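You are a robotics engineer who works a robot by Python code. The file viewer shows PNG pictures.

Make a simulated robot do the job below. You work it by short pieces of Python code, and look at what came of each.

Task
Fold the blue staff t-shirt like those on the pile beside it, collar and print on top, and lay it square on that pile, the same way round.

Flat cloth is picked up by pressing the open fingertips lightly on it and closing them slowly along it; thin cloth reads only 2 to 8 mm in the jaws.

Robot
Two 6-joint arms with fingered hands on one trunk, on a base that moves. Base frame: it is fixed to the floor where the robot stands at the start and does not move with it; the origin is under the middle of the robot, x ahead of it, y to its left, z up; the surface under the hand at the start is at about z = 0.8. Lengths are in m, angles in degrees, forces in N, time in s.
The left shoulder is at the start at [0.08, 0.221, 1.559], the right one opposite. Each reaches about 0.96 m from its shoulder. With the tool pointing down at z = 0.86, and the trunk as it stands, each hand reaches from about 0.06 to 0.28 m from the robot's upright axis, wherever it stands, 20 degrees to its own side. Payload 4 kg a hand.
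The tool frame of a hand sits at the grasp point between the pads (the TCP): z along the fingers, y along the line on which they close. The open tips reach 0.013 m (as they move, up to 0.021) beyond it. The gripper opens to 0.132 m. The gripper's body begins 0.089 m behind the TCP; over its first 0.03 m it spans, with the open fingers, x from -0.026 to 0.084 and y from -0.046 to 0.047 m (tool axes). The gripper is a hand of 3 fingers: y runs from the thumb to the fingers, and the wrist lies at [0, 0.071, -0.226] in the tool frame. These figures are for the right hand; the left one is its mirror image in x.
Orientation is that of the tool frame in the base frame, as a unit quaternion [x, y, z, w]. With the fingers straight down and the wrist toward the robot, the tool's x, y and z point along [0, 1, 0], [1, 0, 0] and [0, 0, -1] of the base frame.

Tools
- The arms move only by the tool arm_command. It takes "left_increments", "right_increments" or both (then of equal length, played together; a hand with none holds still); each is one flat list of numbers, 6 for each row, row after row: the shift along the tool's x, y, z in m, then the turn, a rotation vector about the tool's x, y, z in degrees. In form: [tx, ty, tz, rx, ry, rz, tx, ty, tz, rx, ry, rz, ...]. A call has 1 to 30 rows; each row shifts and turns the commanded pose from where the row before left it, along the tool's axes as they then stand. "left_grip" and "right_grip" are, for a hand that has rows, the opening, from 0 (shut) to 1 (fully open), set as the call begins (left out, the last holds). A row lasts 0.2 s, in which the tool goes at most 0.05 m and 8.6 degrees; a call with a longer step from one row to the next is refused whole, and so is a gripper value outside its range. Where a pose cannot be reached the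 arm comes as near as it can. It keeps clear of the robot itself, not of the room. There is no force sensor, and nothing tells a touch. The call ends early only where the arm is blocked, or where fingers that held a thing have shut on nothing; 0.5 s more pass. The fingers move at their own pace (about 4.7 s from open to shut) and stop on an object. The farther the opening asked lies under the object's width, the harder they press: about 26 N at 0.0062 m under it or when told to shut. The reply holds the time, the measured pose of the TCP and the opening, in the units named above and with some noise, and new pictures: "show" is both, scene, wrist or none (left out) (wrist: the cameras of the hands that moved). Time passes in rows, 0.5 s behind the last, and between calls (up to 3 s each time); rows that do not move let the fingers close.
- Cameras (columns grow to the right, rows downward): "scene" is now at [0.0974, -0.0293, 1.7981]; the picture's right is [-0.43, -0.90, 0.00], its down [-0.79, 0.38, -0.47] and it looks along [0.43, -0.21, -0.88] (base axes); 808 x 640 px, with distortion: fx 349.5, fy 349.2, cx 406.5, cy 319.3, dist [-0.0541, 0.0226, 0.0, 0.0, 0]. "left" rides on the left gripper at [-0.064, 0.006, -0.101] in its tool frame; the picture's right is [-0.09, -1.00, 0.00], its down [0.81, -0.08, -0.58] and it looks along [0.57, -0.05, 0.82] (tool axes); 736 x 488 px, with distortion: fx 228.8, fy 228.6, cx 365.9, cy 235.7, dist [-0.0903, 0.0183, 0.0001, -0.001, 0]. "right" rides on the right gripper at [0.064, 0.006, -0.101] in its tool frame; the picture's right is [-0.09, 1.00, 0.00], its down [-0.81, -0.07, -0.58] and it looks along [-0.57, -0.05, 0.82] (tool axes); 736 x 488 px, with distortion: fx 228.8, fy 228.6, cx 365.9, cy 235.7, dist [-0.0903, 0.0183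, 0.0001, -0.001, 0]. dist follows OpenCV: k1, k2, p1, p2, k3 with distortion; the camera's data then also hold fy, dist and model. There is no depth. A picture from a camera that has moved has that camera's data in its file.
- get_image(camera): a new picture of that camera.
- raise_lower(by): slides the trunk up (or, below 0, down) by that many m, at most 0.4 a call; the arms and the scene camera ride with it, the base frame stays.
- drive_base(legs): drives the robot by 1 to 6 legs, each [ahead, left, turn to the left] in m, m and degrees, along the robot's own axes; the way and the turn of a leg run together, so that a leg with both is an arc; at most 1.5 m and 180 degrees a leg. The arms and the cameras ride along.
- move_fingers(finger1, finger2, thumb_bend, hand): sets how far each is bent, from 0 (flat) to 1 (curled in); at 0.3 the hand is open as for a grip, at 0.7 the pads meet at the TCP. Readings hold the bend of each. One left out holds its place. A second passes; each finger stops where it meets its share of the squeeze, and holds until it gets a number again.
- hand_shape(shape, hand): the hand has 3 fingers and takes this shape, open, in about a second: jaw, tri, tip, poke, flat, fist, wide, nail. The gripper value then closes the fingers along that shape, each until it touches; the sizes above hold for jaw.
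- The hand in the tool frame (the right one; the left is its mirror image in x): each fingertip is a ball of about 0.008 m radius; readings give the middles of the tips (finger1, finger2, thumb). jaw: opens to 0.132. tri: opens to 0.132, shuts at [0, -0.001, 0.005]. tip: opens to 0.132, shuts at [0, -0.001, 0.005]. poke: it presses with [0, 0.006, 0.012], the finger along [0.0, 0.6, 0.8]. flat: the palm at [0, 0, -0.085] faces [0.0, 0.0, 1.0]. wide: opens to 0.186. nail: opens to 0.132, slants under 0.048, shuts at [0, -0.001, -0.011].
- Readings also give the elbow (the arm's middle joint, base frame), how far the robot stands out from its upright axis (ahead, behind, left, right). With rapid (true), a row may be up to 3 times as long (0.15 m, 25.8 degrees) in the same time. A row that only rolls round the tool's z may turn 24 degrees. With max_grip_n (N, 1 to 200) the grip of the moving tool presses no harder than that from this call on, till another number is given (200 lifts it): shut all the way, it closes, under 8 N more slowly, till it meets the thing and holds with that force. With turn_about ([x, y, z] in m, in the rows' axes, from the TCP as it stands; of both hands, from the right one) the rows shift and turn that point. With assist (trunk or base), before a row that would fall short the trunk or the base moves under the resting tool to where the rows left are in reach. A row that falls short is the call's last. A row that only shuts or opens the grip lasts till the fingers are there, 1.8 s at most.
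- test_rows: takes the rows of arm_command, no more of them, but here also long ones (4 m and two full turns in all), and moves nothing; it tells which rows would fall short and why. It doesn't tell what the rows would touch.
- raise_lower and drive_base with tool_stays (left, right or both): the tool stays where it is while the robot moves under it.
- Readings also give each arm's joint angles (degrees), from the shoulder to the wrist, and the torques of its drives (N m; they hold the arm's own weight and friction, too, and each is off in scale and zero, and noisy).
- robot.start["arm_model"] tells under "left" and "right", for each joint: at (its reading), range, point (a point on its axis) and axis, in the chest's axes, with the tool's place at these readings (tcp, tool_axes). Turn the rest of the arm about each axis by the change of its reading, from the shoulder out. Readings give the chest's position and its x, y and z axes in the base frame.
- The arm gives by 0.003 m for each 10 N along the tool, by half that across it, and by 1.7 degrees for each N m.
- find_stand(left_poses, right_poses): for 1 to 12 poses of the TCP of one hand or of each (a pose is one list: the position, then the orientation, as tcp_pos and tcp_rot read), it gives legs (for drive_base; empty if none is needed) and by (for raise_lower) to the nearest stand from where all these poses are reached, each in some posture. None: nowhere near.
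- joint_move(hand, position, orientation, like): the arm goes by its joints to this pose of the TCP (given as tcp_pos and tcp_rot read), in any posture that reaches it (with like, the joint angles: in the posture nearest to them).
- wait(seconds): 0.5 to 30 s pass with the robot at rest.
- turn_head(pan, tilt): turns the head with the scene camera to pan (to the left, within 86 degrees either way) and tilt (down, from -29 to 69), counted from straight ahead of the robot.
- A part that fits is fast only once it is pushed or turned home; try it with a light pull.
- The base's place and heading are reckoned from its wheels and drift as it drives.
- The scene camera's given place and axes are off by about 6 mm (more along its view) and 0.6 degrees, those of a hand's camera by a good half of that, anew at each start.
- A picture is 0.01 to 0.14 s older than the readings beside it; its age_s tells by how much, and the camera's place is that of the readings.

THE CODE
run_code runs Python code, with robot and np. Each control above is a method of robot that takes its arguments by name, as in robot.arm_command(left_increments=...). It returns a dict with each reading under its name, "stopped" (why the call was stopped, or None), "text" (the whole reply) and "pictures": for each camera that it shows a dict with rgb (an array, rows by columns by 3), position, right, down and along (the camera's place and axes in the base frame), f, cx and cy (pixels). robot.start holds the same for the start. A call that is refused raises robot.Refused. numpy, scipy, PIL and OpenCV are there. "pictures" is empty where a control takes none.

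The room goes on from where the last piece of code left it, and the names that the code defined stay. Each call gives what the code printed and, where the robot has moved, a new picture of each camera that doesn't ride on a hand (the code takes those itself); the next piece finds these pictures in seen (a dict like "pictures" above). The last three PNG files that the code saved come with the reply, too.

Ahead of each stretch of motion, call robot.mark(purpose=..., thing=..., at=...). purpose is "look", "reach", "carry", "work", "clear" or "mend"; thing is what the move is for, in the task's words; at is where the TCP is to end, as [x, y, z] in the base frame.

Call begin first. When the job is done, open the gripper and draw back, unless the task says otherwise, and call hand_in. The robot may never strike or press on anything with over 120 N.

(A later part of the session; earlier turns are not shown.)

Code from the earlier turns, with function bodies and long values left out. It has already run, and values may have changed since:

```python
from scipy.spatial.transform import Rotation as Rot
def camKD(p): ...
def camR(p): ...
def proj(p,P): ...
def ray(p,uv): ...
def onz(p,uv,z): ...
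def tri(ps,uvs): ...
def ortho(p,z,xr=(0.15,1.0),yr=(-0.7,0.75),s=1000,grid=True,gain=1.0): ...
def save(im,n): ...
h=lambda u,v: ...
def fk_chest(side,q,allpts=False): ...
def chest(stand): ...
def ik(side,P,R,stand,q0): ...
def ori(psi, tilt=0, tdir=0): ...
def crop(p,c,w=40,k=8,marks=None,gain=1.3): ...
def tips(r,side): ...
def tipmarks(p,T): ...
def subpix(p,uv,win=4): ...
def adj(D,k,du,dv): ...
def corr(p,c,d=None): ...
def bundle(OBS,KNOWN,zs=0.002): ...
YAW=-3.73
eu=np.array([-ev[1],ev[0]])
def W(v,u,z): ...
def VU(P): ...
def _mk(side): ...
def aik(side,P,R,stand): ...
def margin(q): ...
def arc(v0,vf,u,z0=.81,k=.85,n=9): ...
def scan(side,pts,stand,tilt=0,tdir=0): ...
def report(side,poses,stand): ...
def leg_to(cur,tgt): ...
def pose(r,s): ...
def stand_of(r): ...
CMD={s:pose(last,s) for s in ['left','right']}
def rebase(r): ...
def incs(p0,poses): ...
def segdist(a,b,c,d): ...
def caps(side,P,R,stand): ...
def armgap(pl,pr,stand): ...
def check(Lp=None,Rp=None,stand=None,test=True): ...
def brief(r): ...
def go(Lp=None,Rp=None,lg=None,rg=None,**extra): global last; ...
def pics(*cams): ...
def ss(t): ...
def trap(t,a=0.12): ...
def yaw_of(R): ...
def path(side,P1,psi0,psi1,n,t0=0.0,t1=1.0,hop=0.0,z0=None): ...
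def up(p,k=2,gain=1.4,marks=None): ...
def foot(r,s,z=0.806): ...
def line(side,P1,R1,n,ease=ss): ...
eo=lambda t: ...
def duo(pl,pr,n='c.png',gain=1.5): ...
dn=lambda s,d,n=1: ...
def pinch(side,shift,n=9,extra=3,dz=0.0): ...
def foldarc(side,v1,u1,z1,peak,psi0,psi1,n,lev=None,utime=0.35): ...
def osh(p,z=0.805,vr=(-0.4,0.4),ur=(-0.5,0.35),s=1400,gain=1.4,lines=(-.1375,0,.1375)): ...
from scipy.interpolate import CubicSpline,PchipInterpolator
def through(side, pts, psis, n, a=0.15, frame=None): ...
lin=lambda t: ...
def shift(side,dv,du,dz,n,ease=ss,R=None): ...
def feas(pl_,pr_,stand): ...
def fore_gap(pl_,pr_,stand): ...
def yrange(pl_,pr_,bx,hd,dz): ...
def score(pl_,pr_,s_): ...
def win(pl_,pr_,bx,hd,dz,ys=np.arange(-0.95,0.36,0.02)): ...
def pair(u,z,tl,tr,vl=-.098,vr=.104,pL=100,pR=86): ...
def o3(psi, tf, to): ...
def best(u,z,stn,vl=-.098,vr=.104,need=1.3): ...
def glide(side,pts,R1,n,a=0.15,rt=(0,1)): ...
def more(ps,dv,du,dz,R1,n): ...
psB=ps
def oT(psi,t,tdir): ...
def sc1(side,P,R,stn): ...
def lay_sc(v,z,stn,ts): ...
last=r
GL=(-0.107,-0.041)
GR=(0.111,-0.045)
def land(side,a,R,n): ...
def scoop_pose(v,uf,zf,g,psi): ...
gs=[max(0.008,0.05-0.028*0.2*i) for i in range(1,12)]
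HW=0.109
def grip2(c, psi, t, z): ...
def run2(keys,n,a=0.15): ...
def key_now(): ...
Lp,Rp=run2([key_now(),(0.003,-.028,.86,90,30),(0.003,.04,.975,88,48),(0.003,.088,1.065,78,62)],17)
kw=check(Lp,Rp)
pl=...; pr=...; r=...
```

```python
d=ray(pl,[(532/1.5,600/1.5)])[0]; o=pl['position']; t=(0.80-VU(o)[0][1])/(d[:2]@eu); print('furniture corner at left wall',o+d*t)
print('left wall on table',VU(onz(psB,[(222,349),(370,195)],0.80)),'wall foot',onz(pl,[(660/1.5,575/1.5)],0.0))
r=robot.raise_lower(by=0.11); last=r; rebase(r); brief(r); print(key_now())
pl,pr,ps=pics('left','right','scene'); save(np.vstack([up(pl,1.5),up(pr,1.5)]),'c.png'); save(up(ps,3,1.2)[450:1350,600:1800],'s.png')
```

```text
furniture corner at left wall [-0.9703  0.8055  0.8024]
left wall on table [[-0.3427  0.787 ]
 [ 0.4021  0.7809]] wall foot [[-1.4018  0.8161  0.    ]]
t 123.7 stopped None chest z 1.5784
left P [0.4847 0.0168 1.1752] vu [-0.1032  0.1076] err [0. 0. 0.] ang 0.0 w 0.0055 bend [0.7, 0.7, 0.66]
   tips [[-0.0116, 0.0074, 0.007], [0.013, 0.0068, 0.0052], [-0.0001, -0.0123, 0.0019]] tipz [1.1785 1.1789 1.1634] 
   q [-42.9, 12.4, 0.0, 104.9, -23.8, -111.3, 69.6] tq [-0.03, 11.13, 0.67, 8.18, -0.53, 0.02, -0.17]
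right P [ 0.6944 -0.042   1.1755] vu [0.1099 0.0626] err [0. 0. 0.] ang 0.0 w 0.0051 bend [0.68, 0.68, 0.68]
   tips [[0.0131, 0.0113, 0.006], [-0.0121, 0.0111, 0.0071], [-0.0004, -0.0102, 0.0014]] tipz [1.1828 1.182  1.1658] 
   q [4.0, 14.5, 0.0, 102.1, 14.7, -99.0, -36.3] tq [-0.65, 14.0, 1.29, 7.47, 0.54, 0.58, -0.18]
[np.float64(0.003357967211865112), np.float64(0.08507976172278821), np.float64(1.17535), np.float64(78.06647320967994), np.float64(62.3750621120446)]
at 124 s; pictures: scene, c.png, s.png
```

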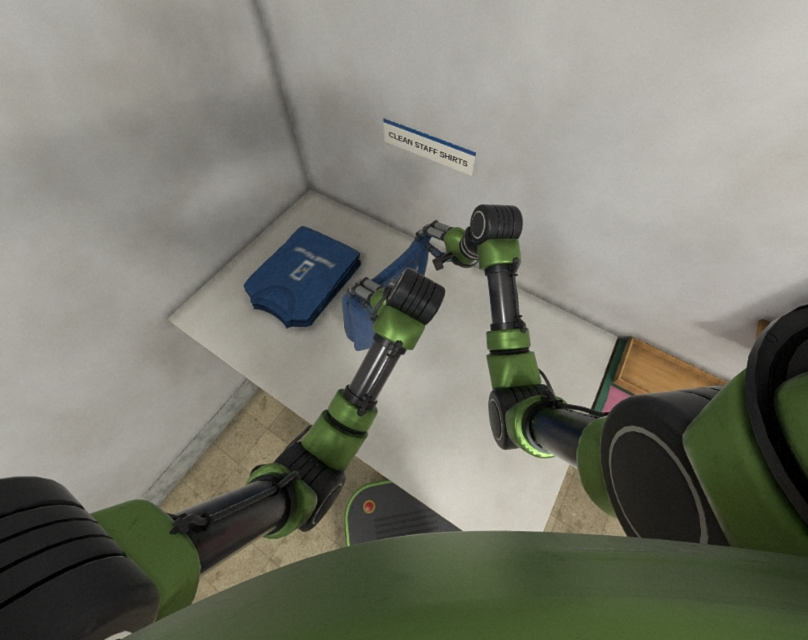

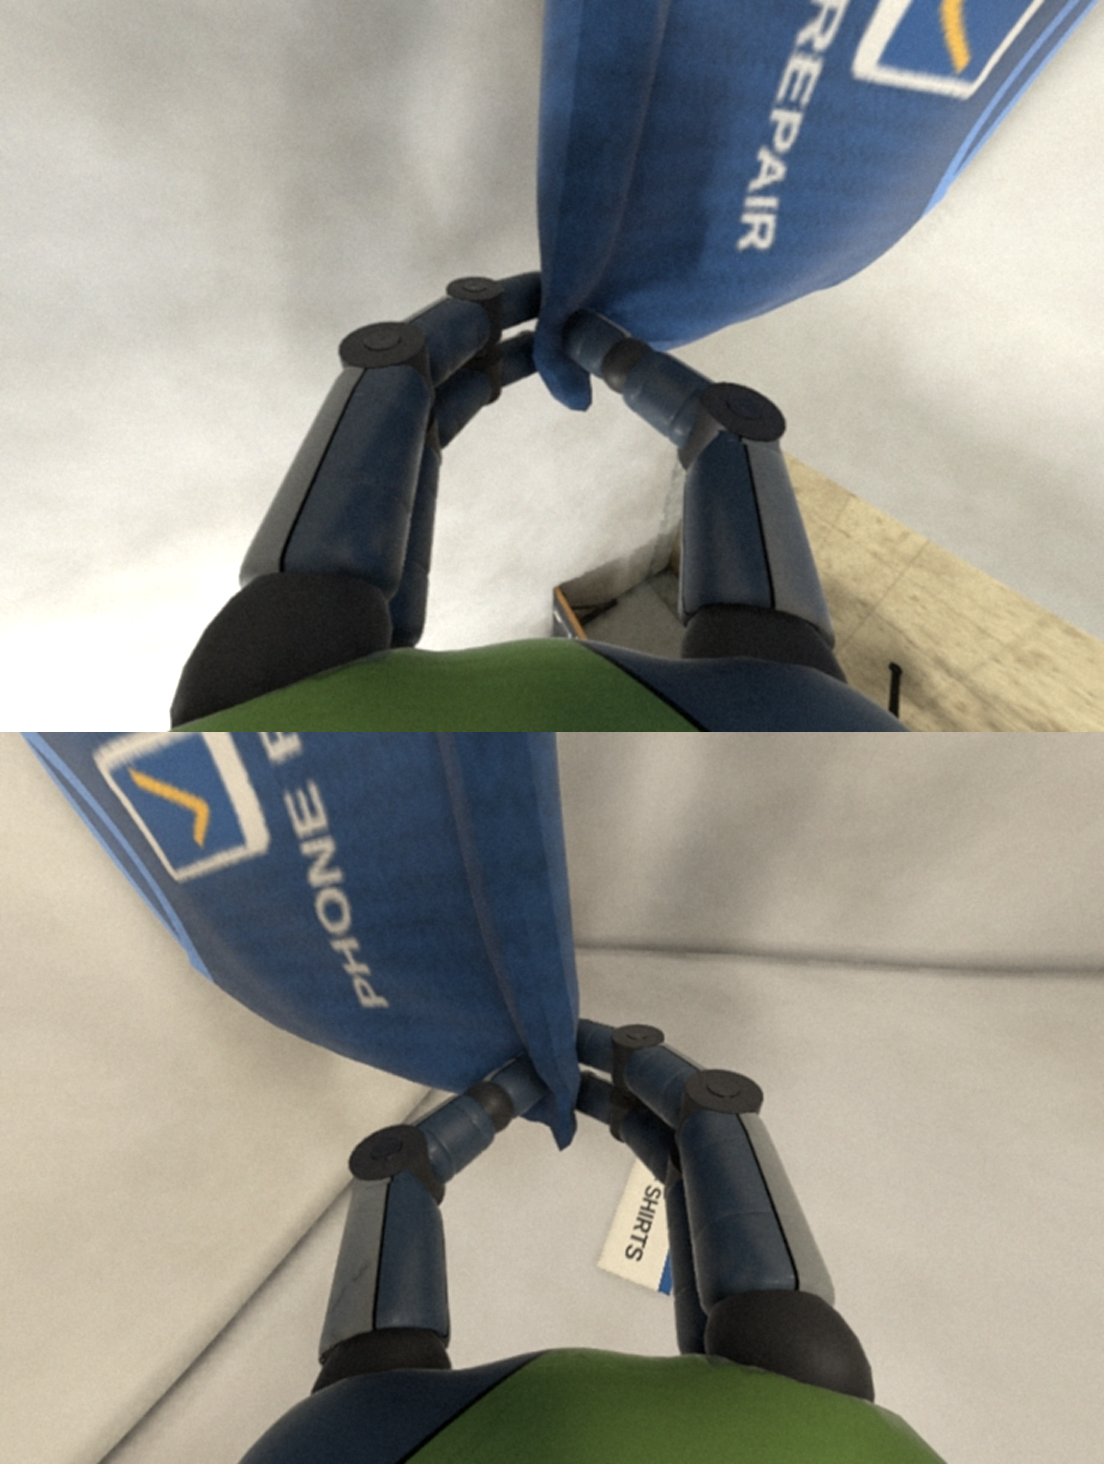

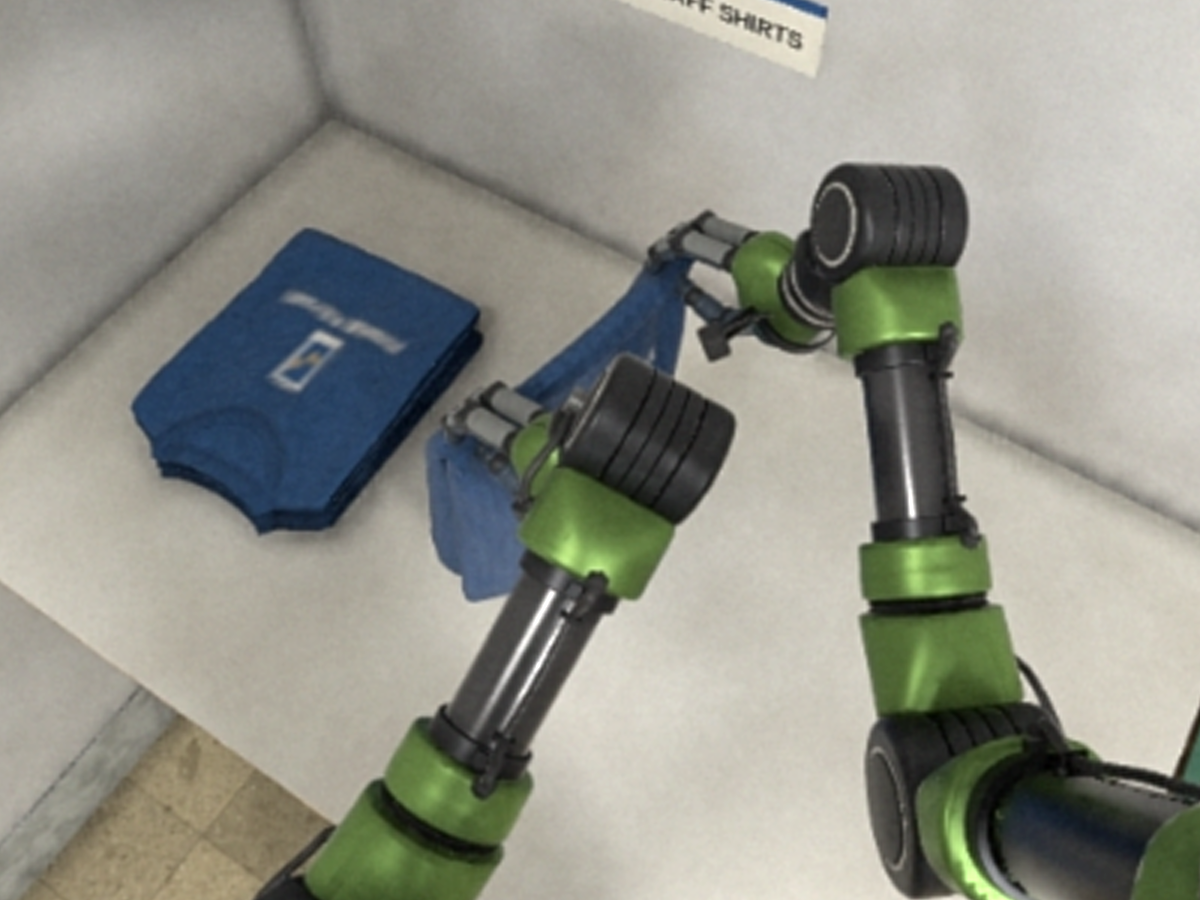

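```python
UPc=0.491; PSI=1.0
def stand_vu(v,u,dz): p=W(v,u,0); return (p[0],p[1],YAW+PSI,dz)
def sc2(k,stn):
    g=grip2(k[:2],k[3],k[4],k[2]); return round(float(min(sc1('left',*g[0],stn),sc1('right',*g[1],stn))),1)
for dz in [-0.05,-0.07,-0.09]:
    for vb in [-0.82,-0.79]:
        print('P1',dz,vb,[sc2(k,stand_vu(vb,.40,dz)) for k in [(-.25,UPc,1.145,PSI,70),(-.25,UPc,1.145,PSI,78),(-.19,UPc,1.10,PSI,68),(-.10,UPc,1.07,PSI,62),(0,UPc,1.01,PSI,55),(.03,UPc,.99,PSI,55)]])
    for vb in [-0.49,-0.47,-0.45,-0.43]:
        print('  P2',dz,vb,stand_vu(vb,.40,dz)[0].round(3),[sc2(k,stand_vu(vb,.40,dz)) for k in [(0,UPc,1.01,PSI,55),(.09,UPc,.935,PSI,38),(.175,UPc,.885,PSI,20),(.175,UPc,.885,PSI,12),(.21,UPc,.885,PSI,20),(.25,UPc,.885,PSI,25)]])
```

```text
P1 -0.05 -0.82 [2.7, 2.7, 4.5, 5.5, 2.2, -9.0]
P1 -0.05 -0.79 [2.1, 2.2, 3.9, 5.1, 4.7, 1.2]
  P2 -0.05 -0.49 0.118 [3.5, 2.8, 0.1, -9.0, -9.0, -9.0]
  P2 -0.05 -0.47 0.138 [3.2, 2.7, 1.7, -9.0, -9.0, -9.0]
  P2 -0.05 -0.45 0.158 [2.9, 2.6, 2.0, 0.6, 0.5, -9.0]
  P2 -0.05 -0.43 0.178 [2.6, 2.5, 1.6, 0.8, 2.1, 0.5]
P1 -0.07 -0.82 [2.4, 2.4, 4.3, 4.9, 3.0, -9.0]
P1 -0.07 -0.79 [1.8, 1.8, 3.6, 4.5, 5.6, 2.2]
  P2 -0.07 -0.49 0.118 [3.2, 2.1, 1.2, -9.0, -9.0, -9.0]
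  P2 -0.07 -0.47 0.138 [2.8, 2.0, 1.7, 0.1, -9.0, -9.0]
  P2 -0.07 -0.45 0.158 [2.5, 1.9, 1.3, 0.6, 1.6, -9.0]
  P2 -0.07 -0.43 0.178 [2.2, 1.9, 0.9, -0.0, 1.6, 1.5]
P1 -0.09 -0.82 [2.1, 2.1, 3.9, 4.2, 3.8, 0.4]
P1 -0.09 -0.79 [1.5, 1.5, 3.4, 3.9, 5.7, 3.0]
  P2 -0.09 -0.49 0.118 [2.6, 1.5, 1.6, -9.0, -9.0, -9.0]
  P2 -0.09 -0.47 0.138 [2.5, 1.3, 1.0, 0.4, 0.9, -9.0]
  P2 -0.09 -0.45 0.158 [2.1, 1.3, 0.5, -0.2, 1.4, 0.9]
  P2 -0.09 -0.43 0.178 [1.8, 1.2, 0.2, -0.7, 0.9, 2.5]
at 124 s; pictures: none, as the robot has not moved
```

```python
S1=stand_of(last); hd=np.radians(S1[2]); c=np.array(S1[:2])+0.54*np.array([np.cos(hd),np.sin(hd)])+0.091*np.array([-np.sin(hd),np.cos(hd)]); cv=VU(c)[0]
k0=key_now(); k1=(cv[0],cv[1],1.225,S1[2]-YAW,72); print(k0,k1)
Lp,Rp=run2([k0,k1],13,a=0.3)
kw=check(Lp,Rp); print([round(float(score(a,b,S1)),1) for a,b in zip(Lp,Rp)])
if robot.test_rows(**kw)['text'].startswith('every row'):
    r=go(Lp,Rp)
    ps=pics('scene')[0]; save(up(ps,3,1.2)[450:1350,600:1800],'s.png')
```

```text
[np.float64(0.003357967211865112), np.float64(0.08507976172278821), np.float64(1.17535), np.float64(78.06647320967994), np.float64(62.3750621120446)] (np.float64(-0.1462847990210267), np.float64(0.15711920507809807), 1.225, 41.029999999999994, 72)
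left 13 rows; max step 0.021 m 4.2 deg; marg 4(j5) jump 8 D 0.501 elbz 1.20 min|q6| 92
right 13 rows; max step 0.022 m 4.2 deg; marg 16(j5) jump 8 D 0.516 elbz 1.20 min|q6| 94
arm gap 0.040
every row is in reach
left fingertips at the last pose, as now bent (base frame): [[0.392, 0.151, 1.23], [0.376, 0.169, 1.23], [0.377, 0.155, 1.213]]
right fingertips at the last pose, as now bent (base frame): [[0.51, -0.002, 1.234], [0.525, -0.021, 1.233], [0.509, -0.018, 1.215]]
[0.8, 0.9, 1.1, 1.4, 1.8, 2.3, 2.8, 3.3, 3.0, 2.6, 2.5, 2.4, 2.4]
t 128.7 stopped None chest z 1.5784
left P [0.3784 0.1558 1.2243] vu [-0.2183  0.2394] err [-0.458   0.0716 -0.7   ] ang 0.5 w 0.0056 bend [0.7, 0.7, 0.66]
   tips [[-0.0116, 0.0074, 0.007], [0.013, 0.0068, 0.0052], [0.0001, -0.0109, 0.002]] tipz [1.2293 1.229  1.2133] 
   q [-5.0, -11.9, 0.0, 135.6, -2.1, -91.7, 4.2] tq [-0.45, 5.08, 0.11, 8.52, -0.28, 1.07, -0.09]
right P [ 0.5094 -0.0165  1.2256] vu [-0.0764  0.076 ] err [-1.5635  1.1848  0.6   ] ang 0.2 w 0.0051 bend [0.68, 0.68, 0.68]
   tips [[0.0131, 0.0113, 0.006], [-0.0121, 0.0111, 0.0071], [-0.0004, -0.0102, 0.0014]] tipz [1.2344 1.234  1.2155] 
   q [-37.4, -1.6, 0.0, 125.8, -19.2, -97.5, 30.5] tq [-1.12, 7.53, 0.66, 7.37, -0.36, 0.65, -0.2]
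at 129 s; pictures: scene, s.png
```

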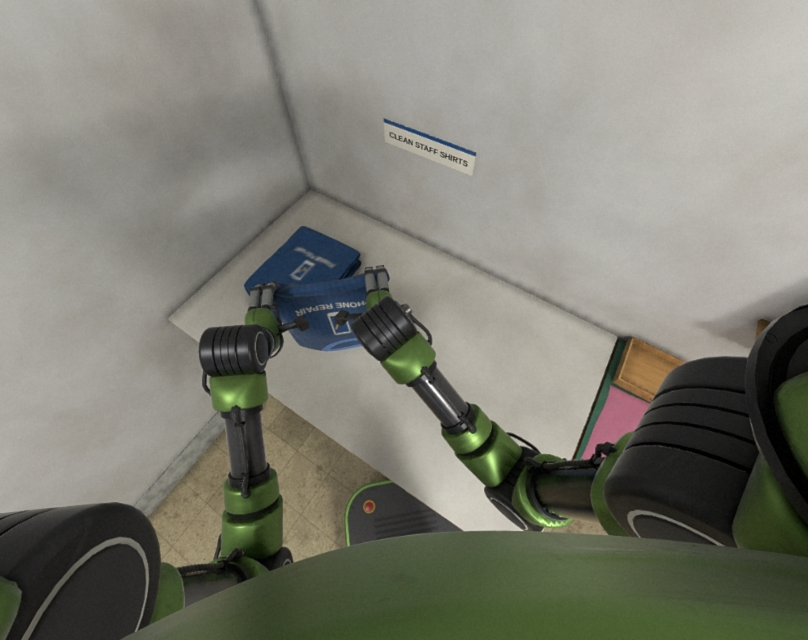

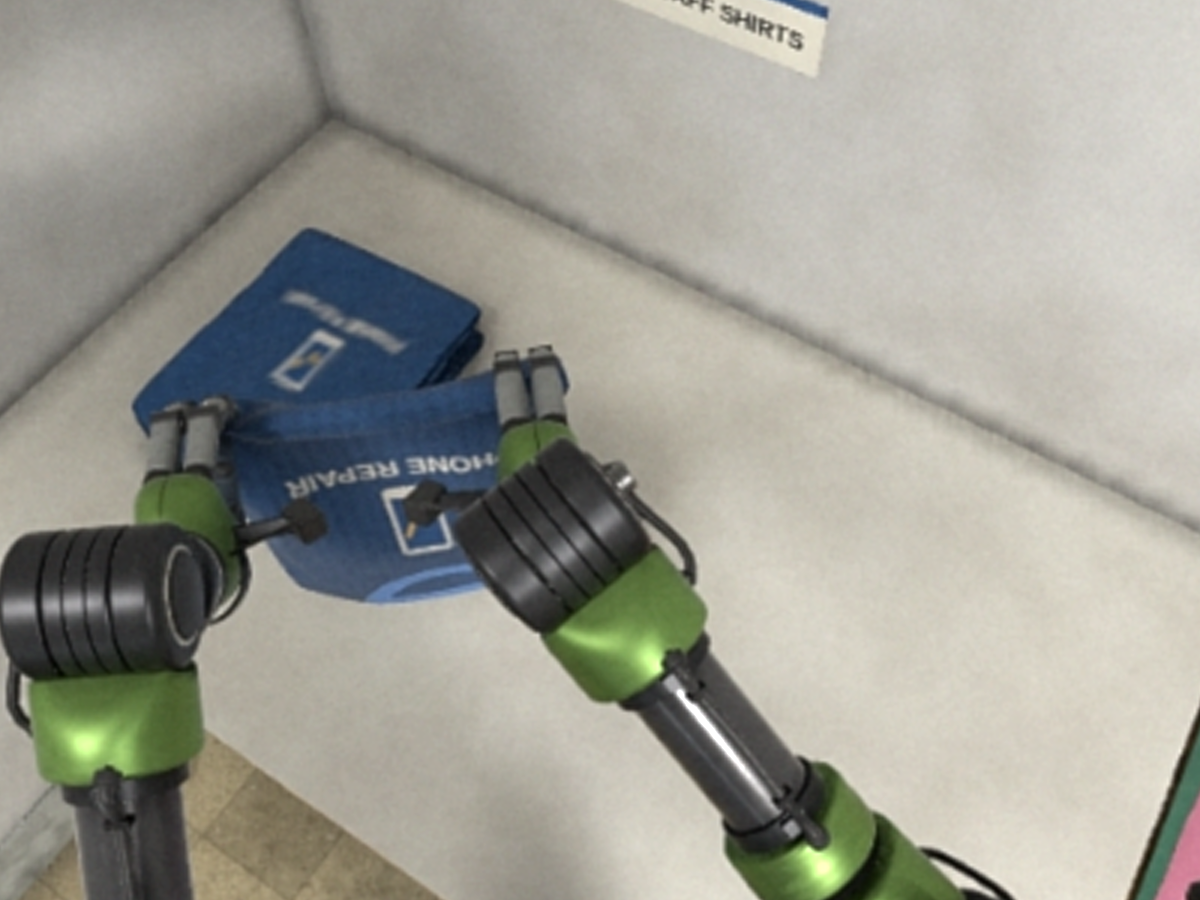

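```python
P1=stand_vu(-0.79,0.395,0); lg=leg_to(stand_of(last)[:3],P1[:3]); print(P1,lg)
r=robot.drive_base(legs=[lg]); last=r; rebase(r); brief(r); print(stand_of(r),key_now())
ps=pics('scene')[0]; save(up(ps,3,1.2)[300:1300,500:1700],'s.png')
save(osh(ps,z=0.852,vr=(-.4,.42),ur=(.2,.85),s=1400,lines=(-.15,0,.2)),'o_s.png')
```

```text
(np.float64(-0.18196558981729544), np.float64(0.3482754811582761), -2.73, 0) [-0.04016499831963152, 0.7381517606346126, -40.029999999999994]
t 133.4 stopped None chest z 1.5784
left P [0.3624 0.5229 1.2246] vu [-0.2581  0.6047] err [0. 0. 0.] ang 0.0 w 0.0055 bend [0.7, 0.7, 0.66]
   tips [[-0.0116, 0.0074, 0.007], [0.013, 0.0068, 0.0052], [0.0001, -0.0109, 0.002]] tipz [1.2295 1.2294 1.2136] 
   q [-5.0, -11.9, 0.0, 135.6, -2.1, -91.7, 4.3] tq [0.23, 3.96, -0.1, 8.77, -0.26, 1.21, -0.12]
right P [0.3526 0.3068 1.2256] vu [-0.2539  0.3884] err [0. 0. 0.] ang 0.0 w 0.0051 bend [0.68, 0.68, 0.68]
   tips [[0.0126, 0.0093, 0.0057], [-0.0125, 0.01, 0.0059], [-0.0004, -0.0102, 0.0014]] tipz [1.2327 1.2333 1.2155] 
   q [-37.4, -1.6, 0.0, 125.8, -19.3, -97.5, 30.6] tq [-1.79, 7.94, 0.05, 6.18, -0.49, 0.64, -0.17]
(-0.1838, 0.3486, -2.2, np.float64(0.01980000000000004)) [np.float64(-0.2560081566774588), np.float64(0.49652832324491564), np.float64(1.2250999999999999), np.float64(1.1334512084261872), np.float64(71.9939895304029)]
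at 134 s; pictures: scene, s.png, o_s.png
```

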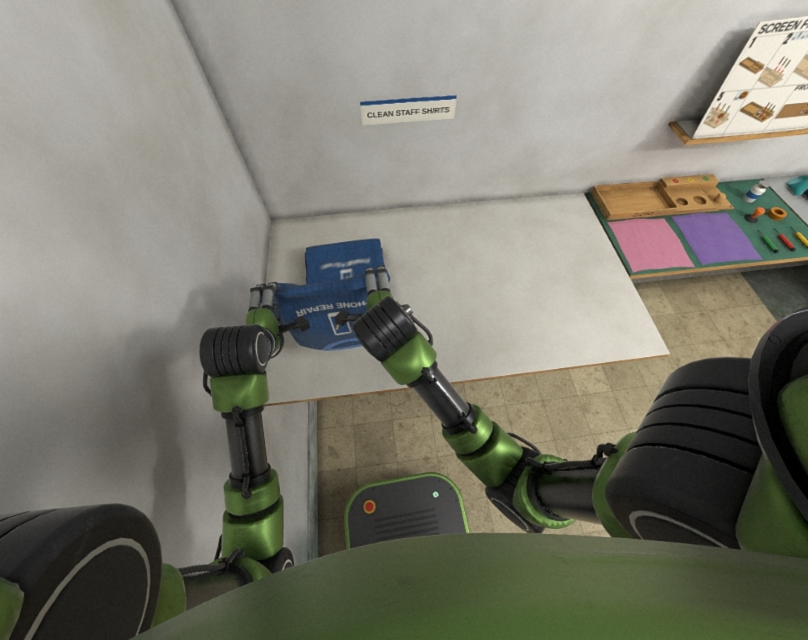

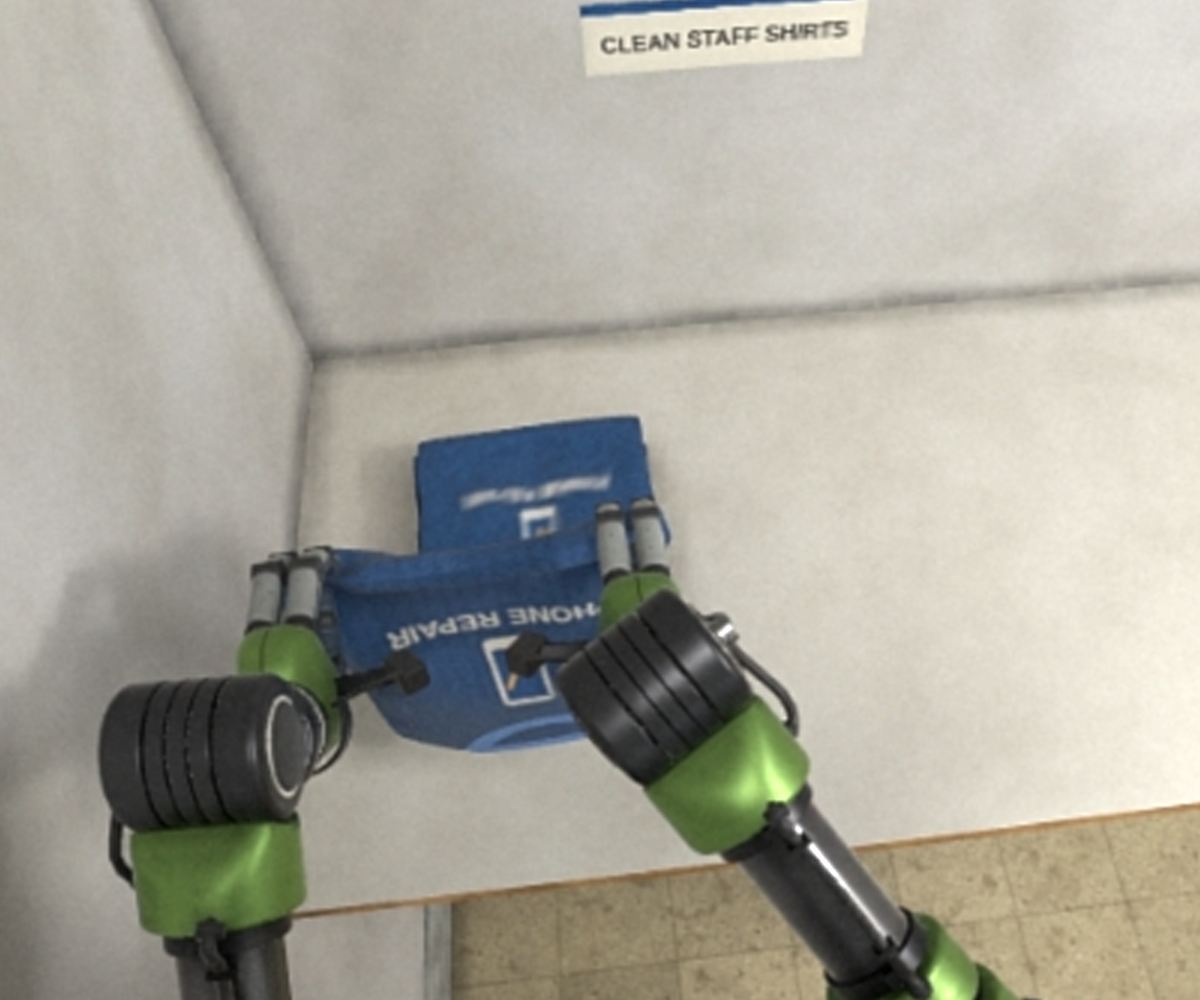

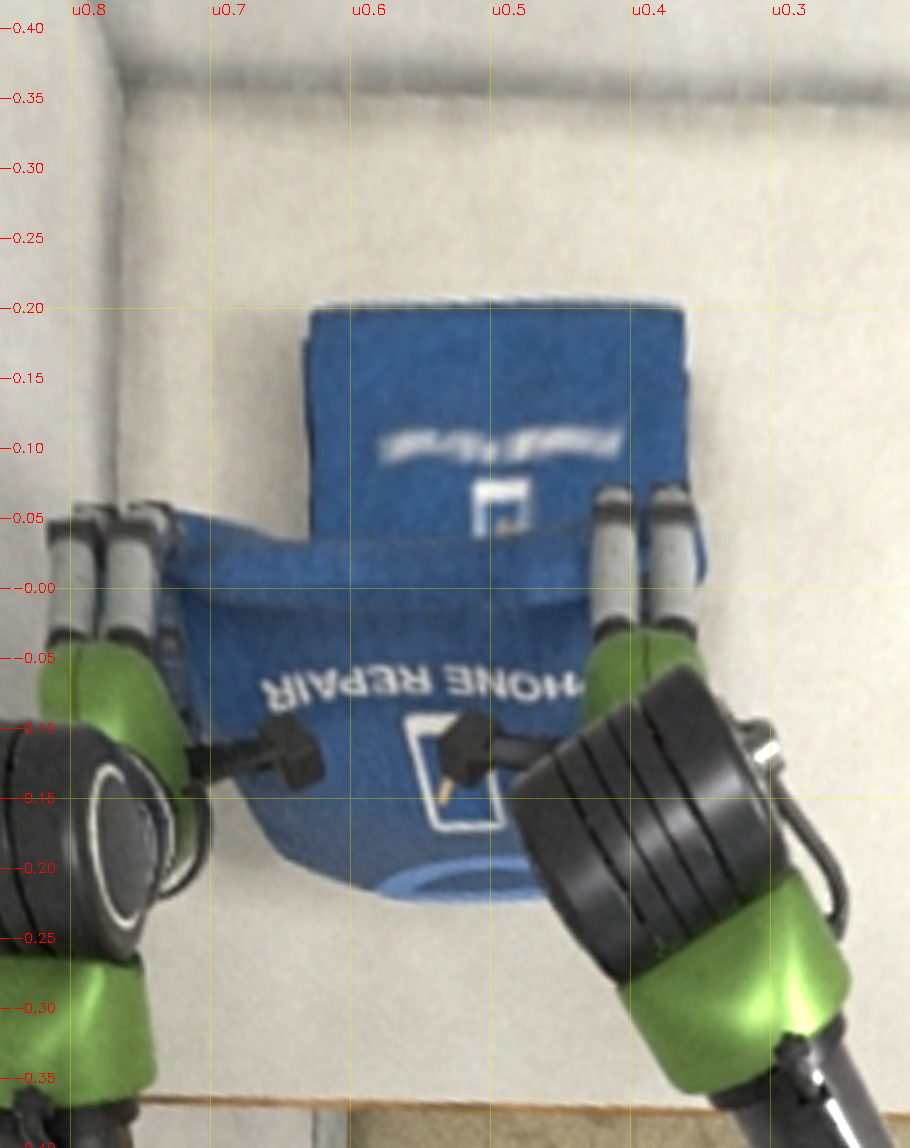

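```python
pl,pr=pics('left','right'); save(np.vstack([up(pl,2,1.3),up(pr,2,1.3)]),'c.png')
save(up(ps,7,1.3)[1850:2550,1750:2850],'s.png')
```

```text
at 134 s; pictures: c.png, s.png
```

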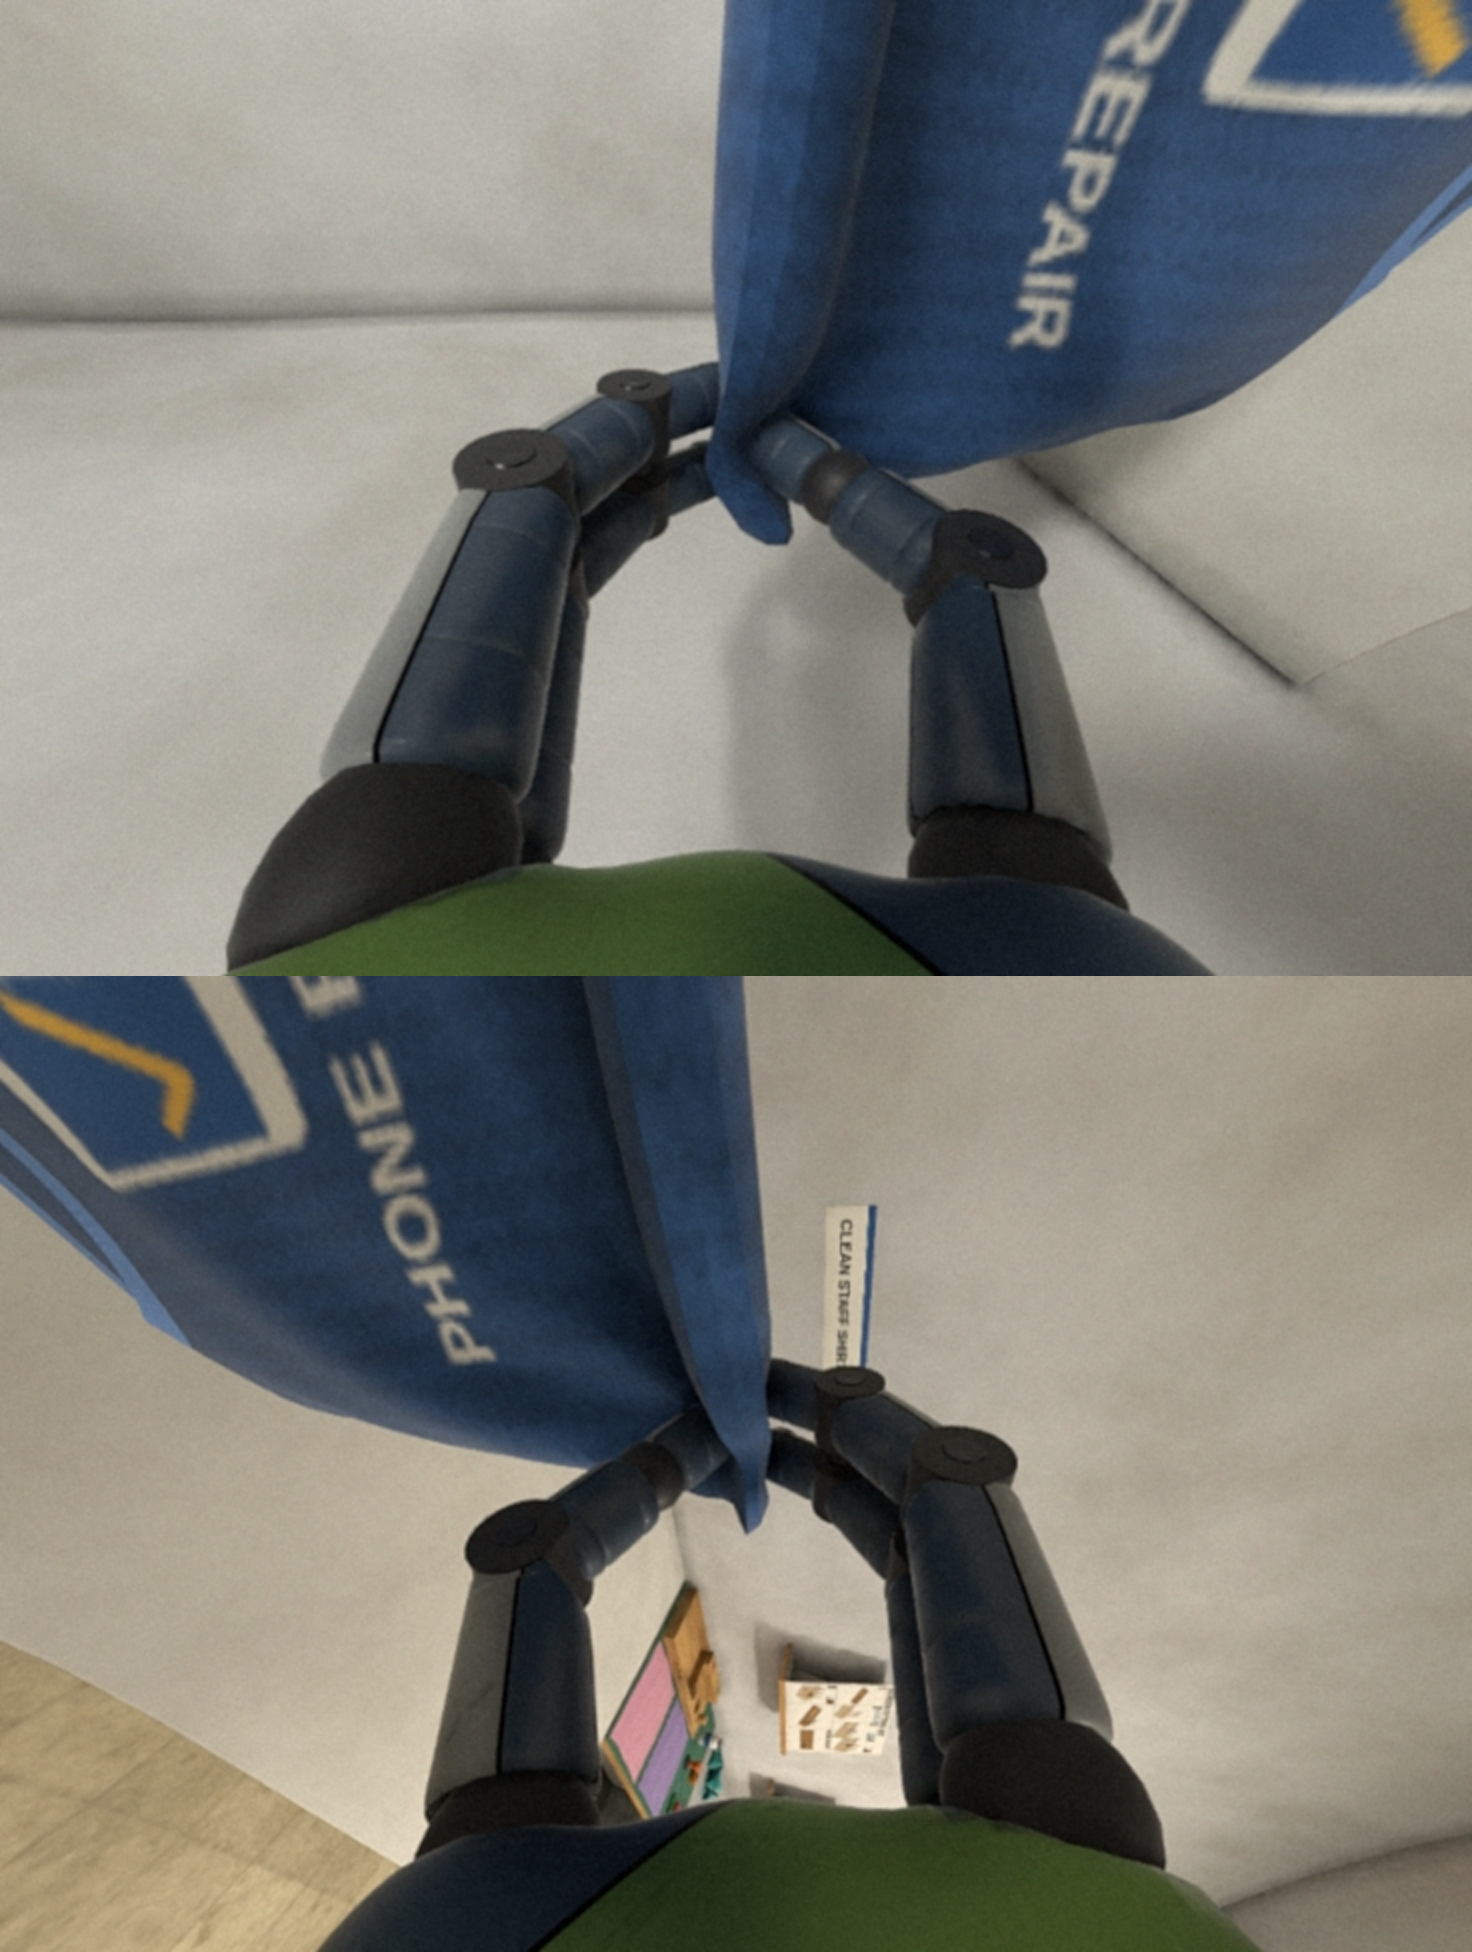

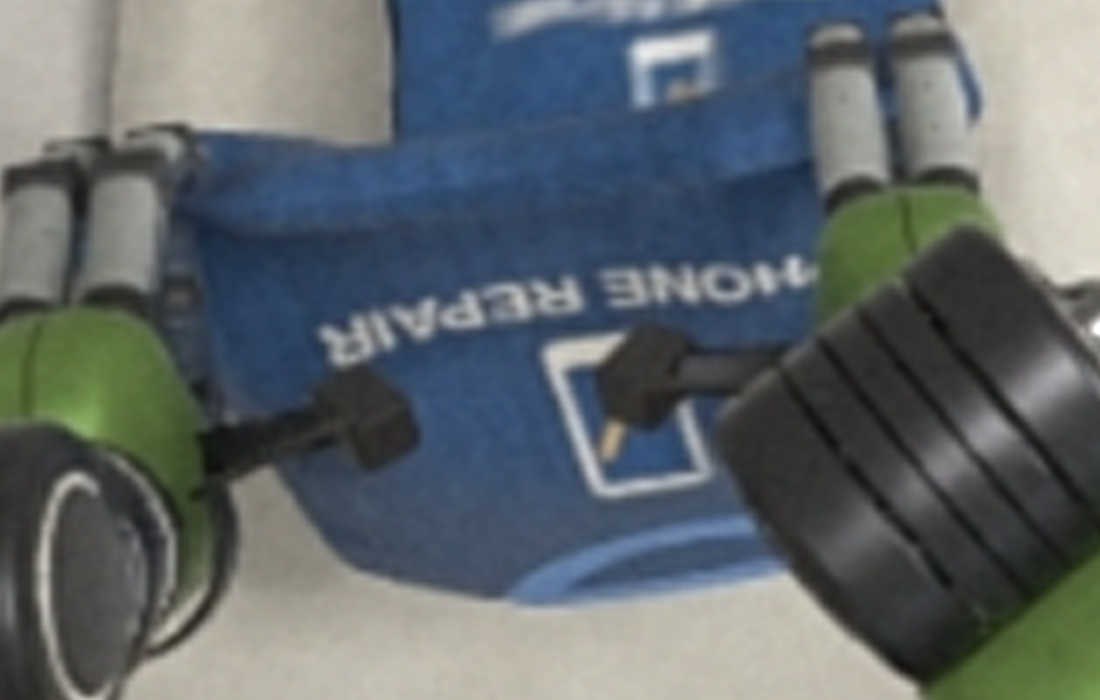

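```python
r=robot.raise_lower(by=-0.08); last=r; rebase(r); k0=key_now(); print(k0)
UPc=0.495; PSI=0.7
Lp,Rp=run2([k0,(-.20,UPc,1.127,PSI,70),(-.14,UPc,1.10,PSI,66),(-.07,UPc,1.06,PSI,60),(0.0,UPc,1.008,PSI,55)],17)
kw=check(Lp,Rp)
if robot.test_rows(**kw)['text'].startswith('every row'):
    r=go(Lp,Rp)
    pl,pr,ps=pics('left','right','scene'); save(np.vstack([up(pl,1.5,1.3),up(pr,1.5,1.3)]),'c.png'); save(up(ps,5,1.3)[900:1900,1100:2400],'s.png')
```

```text
[np.float64(-0.25635846205107726), np.float64(0.49805877616650907), np.float64(1.1452), np.float64(1.0553147521831532), np.float64(71.9973014974872)]
left 17 rows; max step 0.020 m 1.6 deg; marg 12(j3) jump 6 D 0.648 elbz 1.12 min|q6| 81
right 17 rows; max step 0.020 m 1.6 deg; marg 18(j5) jump 7 D 0.673 elbz 1.12 min|q6| 78
arm gap 0.039
every row is in reach
left fingertips at the last pose, as now bent (base frame): [[0.627, 0.492, 1.01], [0.627, 0.516, 1.011], [0.614, 0.505, 0.998]]
right fingertips at the last pose, as now bent (base frame): [[0.618, 0.298, 1.013], [0.617, 0.274, 1.013], [0.603, 0.287, 0.998]]
t 140.9 stopped None chest z 1.4988
left P [0.6189 0.5054 1.0072] vu [-0.0011  0.6039] err [ 0.272 -0.118 -0.8  ] ang 0.2 w 0.0055 bend [0.7, 0.71, 0.66]
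   tips [[-0.0116, 0.0074, 0.007], [0.013, 0.0068, 0.0052], [0.0001, -0.0109, 0.002]] tipz [1.0093 1.0098 0.9971] 
   q [-3.3, 30.7, 0.0, 65.7, -0.8, -81.2, 2.8] tq [0.42, 16.72, -0.21, 8.81, -0.1, 0.66, -0.1]
right P [0.6076 0.288  1.0076] vu [0.0018 0.3862] err [ 0.4952  0.1773 -0.4   ] ang 0.2 w 0.0052 bend [0.69, 0.69, 0.68]
   tips [[0.0125, 0.0099, 0.0051], [-0.0125, 0.01, 0.0059], [0.0, -0.0109, 0.0026]] tipz [1.0128 1.0124 0.9972] 
   q [-18.8, 36.4, 0.0, 56.2, -5.1, -78.2, 20.0] tq [-0.96, 19.11, 0.1, 7.49, -0.2, 0.39, -0.26]
at 142 s; pictures: scene, c.png, s.png
```

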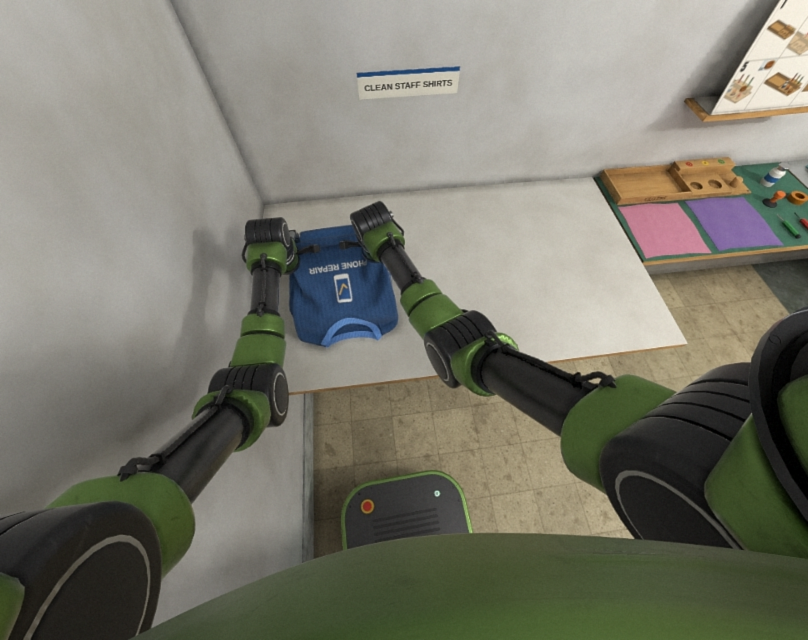

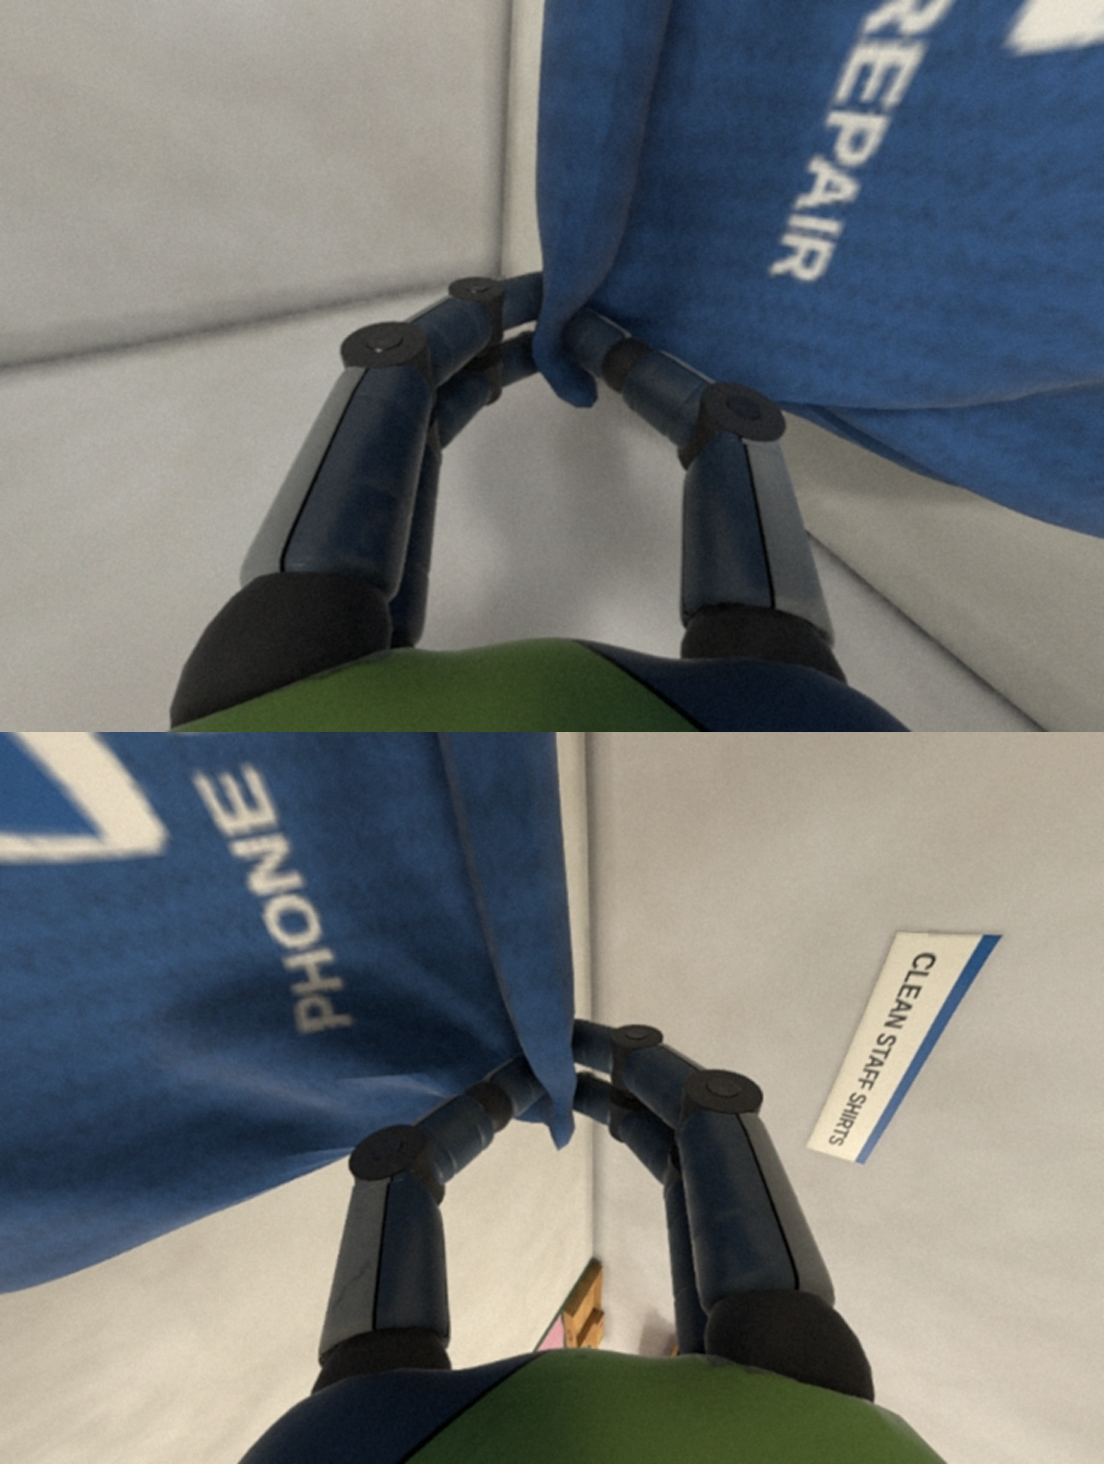

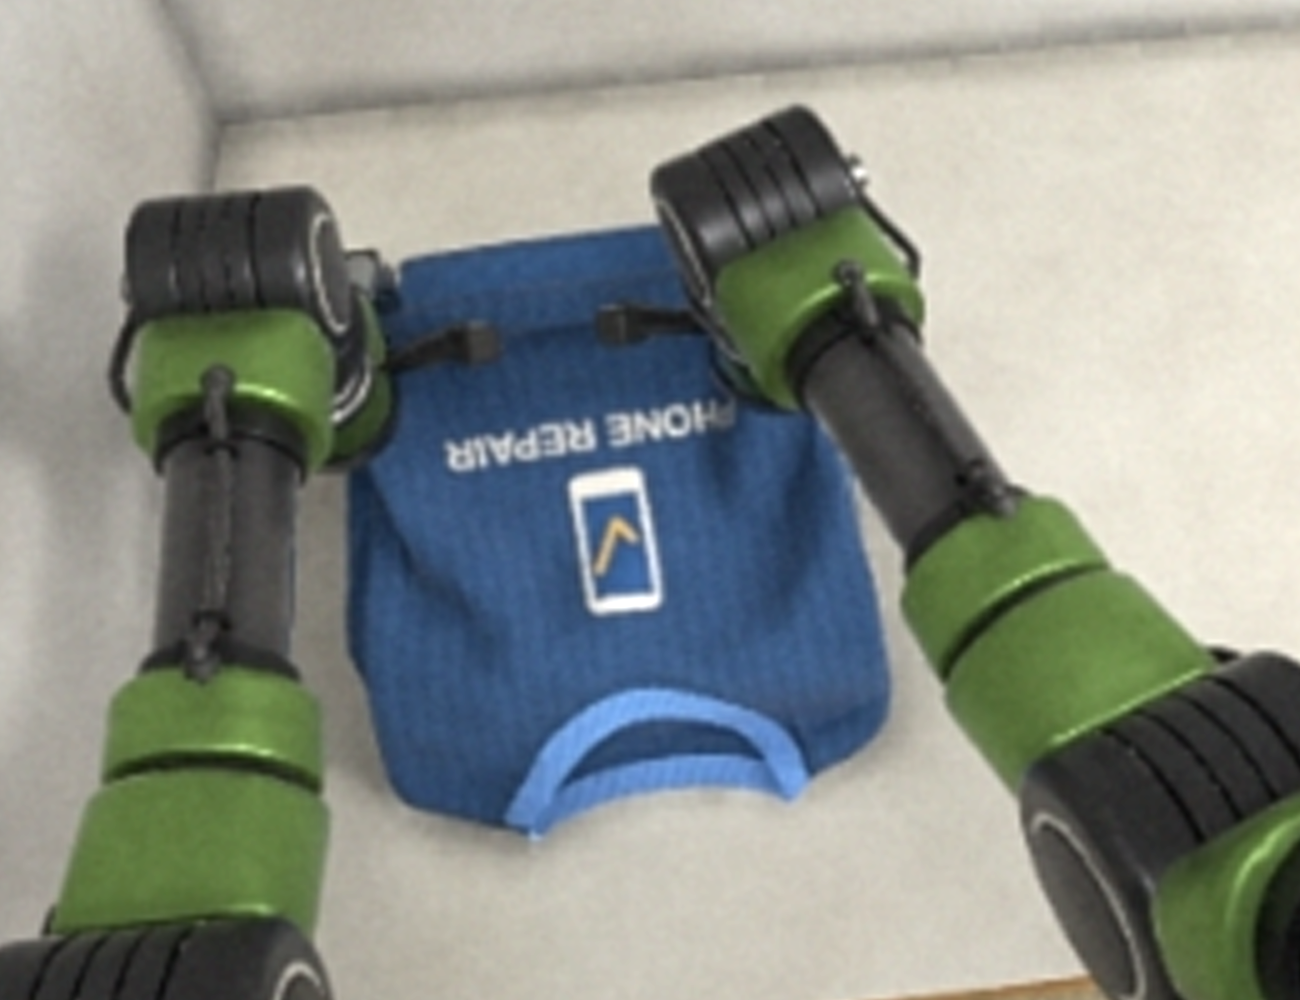

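```python
o1=osh(ps,z=0.855,vr=(-.3,.3),ur=(.27,.72),s=1500,lines=(-.15,0,.2))
S1=stand_of(last); p=W(-0.452,0.40,0); P2=(p[0],p[1],S1[2])
k2=[CMD['left'],CMD['right']]
print([round(float(min(sc1('left',*k2[0],s_),sc1('right',*k2[1],s_))),1) for s_ in [tuple(np.array(S1[:3])+(np.array(P2)-np.array(S1[:3]))*t)+(S1[3],) for t in np.linspace(0,1,6)]])
lg=leg_to(S1[:3],P2); print(lg)
r=robot.drive_base(legs=[lg],tool_stays='both'); last=r; brief(r); rebase(r); print(stand_of(r),key_now())
pl,pr=pics('left','right'); ps=corr(r['pictures']['scene'],'scene')
save(np.hstack([o1,osh(ps,z=0.855,vr=(-.3,.3),ur=(.27,.72),s=1500,lines=(-.15,0,.2))]),'o_s.png')
```

```text
[4.8, 5.5, 4.7, 4.2, 3.8, 2.8]
[0.3398661918422633, -0.0044802188788789984, 0.0]
t 149.2 stopped None chest z 1.4988
left P [0.6222 0.5081 1.0078] vu [0.0021 0.6068] err [ 3.572  2.582 -0.2  ] ang 0.3 w 0.0055 bend [0.7, 0.71, 0.66]
   tips [[-0.0116, 0.0074, 0.007], [0.013, 0.0068, 0.0052], [0.0001, -0.0109, 0.002]] tipz [1.0099 1.0104 0.9977] 
   q [-7.0, -22.3, 0.0, 128.3, -1.7, -90.9, 6.2] tq [0.54, 1.23, 0.27, 8.55, -0.19, 0.58, -0.16]
right P [0.6108 0.2897 1.0087] vu [0.0049 0.3881] err [3.6952 1.8773 0.7   ] ang 0.2 w 0.0052 bend [0.69, 0.69, 0.68]
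   tips [[0.0125, 0.0099, 0.0051], [-0.0125, 0.01, 0.0059], [0.0, -0.0109, 0.0026]] tipz [1.0139 1.0135 0.9983] 
   q [-40.6, -11.4, 0.0, 119.9, -10.0, -96.9, 39.2] tq [-0.98, 4.01, 0.0, 8.5, -0.27, 0.25, -0.13]
(0.1593, 0.3357, -2.0, np.float64(-0.059800000000000075)) [np.float64(0.0034808258336681123), np.float64(0.4974613052061975), np.float64(1.0082499999999999), np.float64(0.7419979792798753), np.float64(55.10577718437581)]
at 150 s; pictures: scene, o_s.png
```

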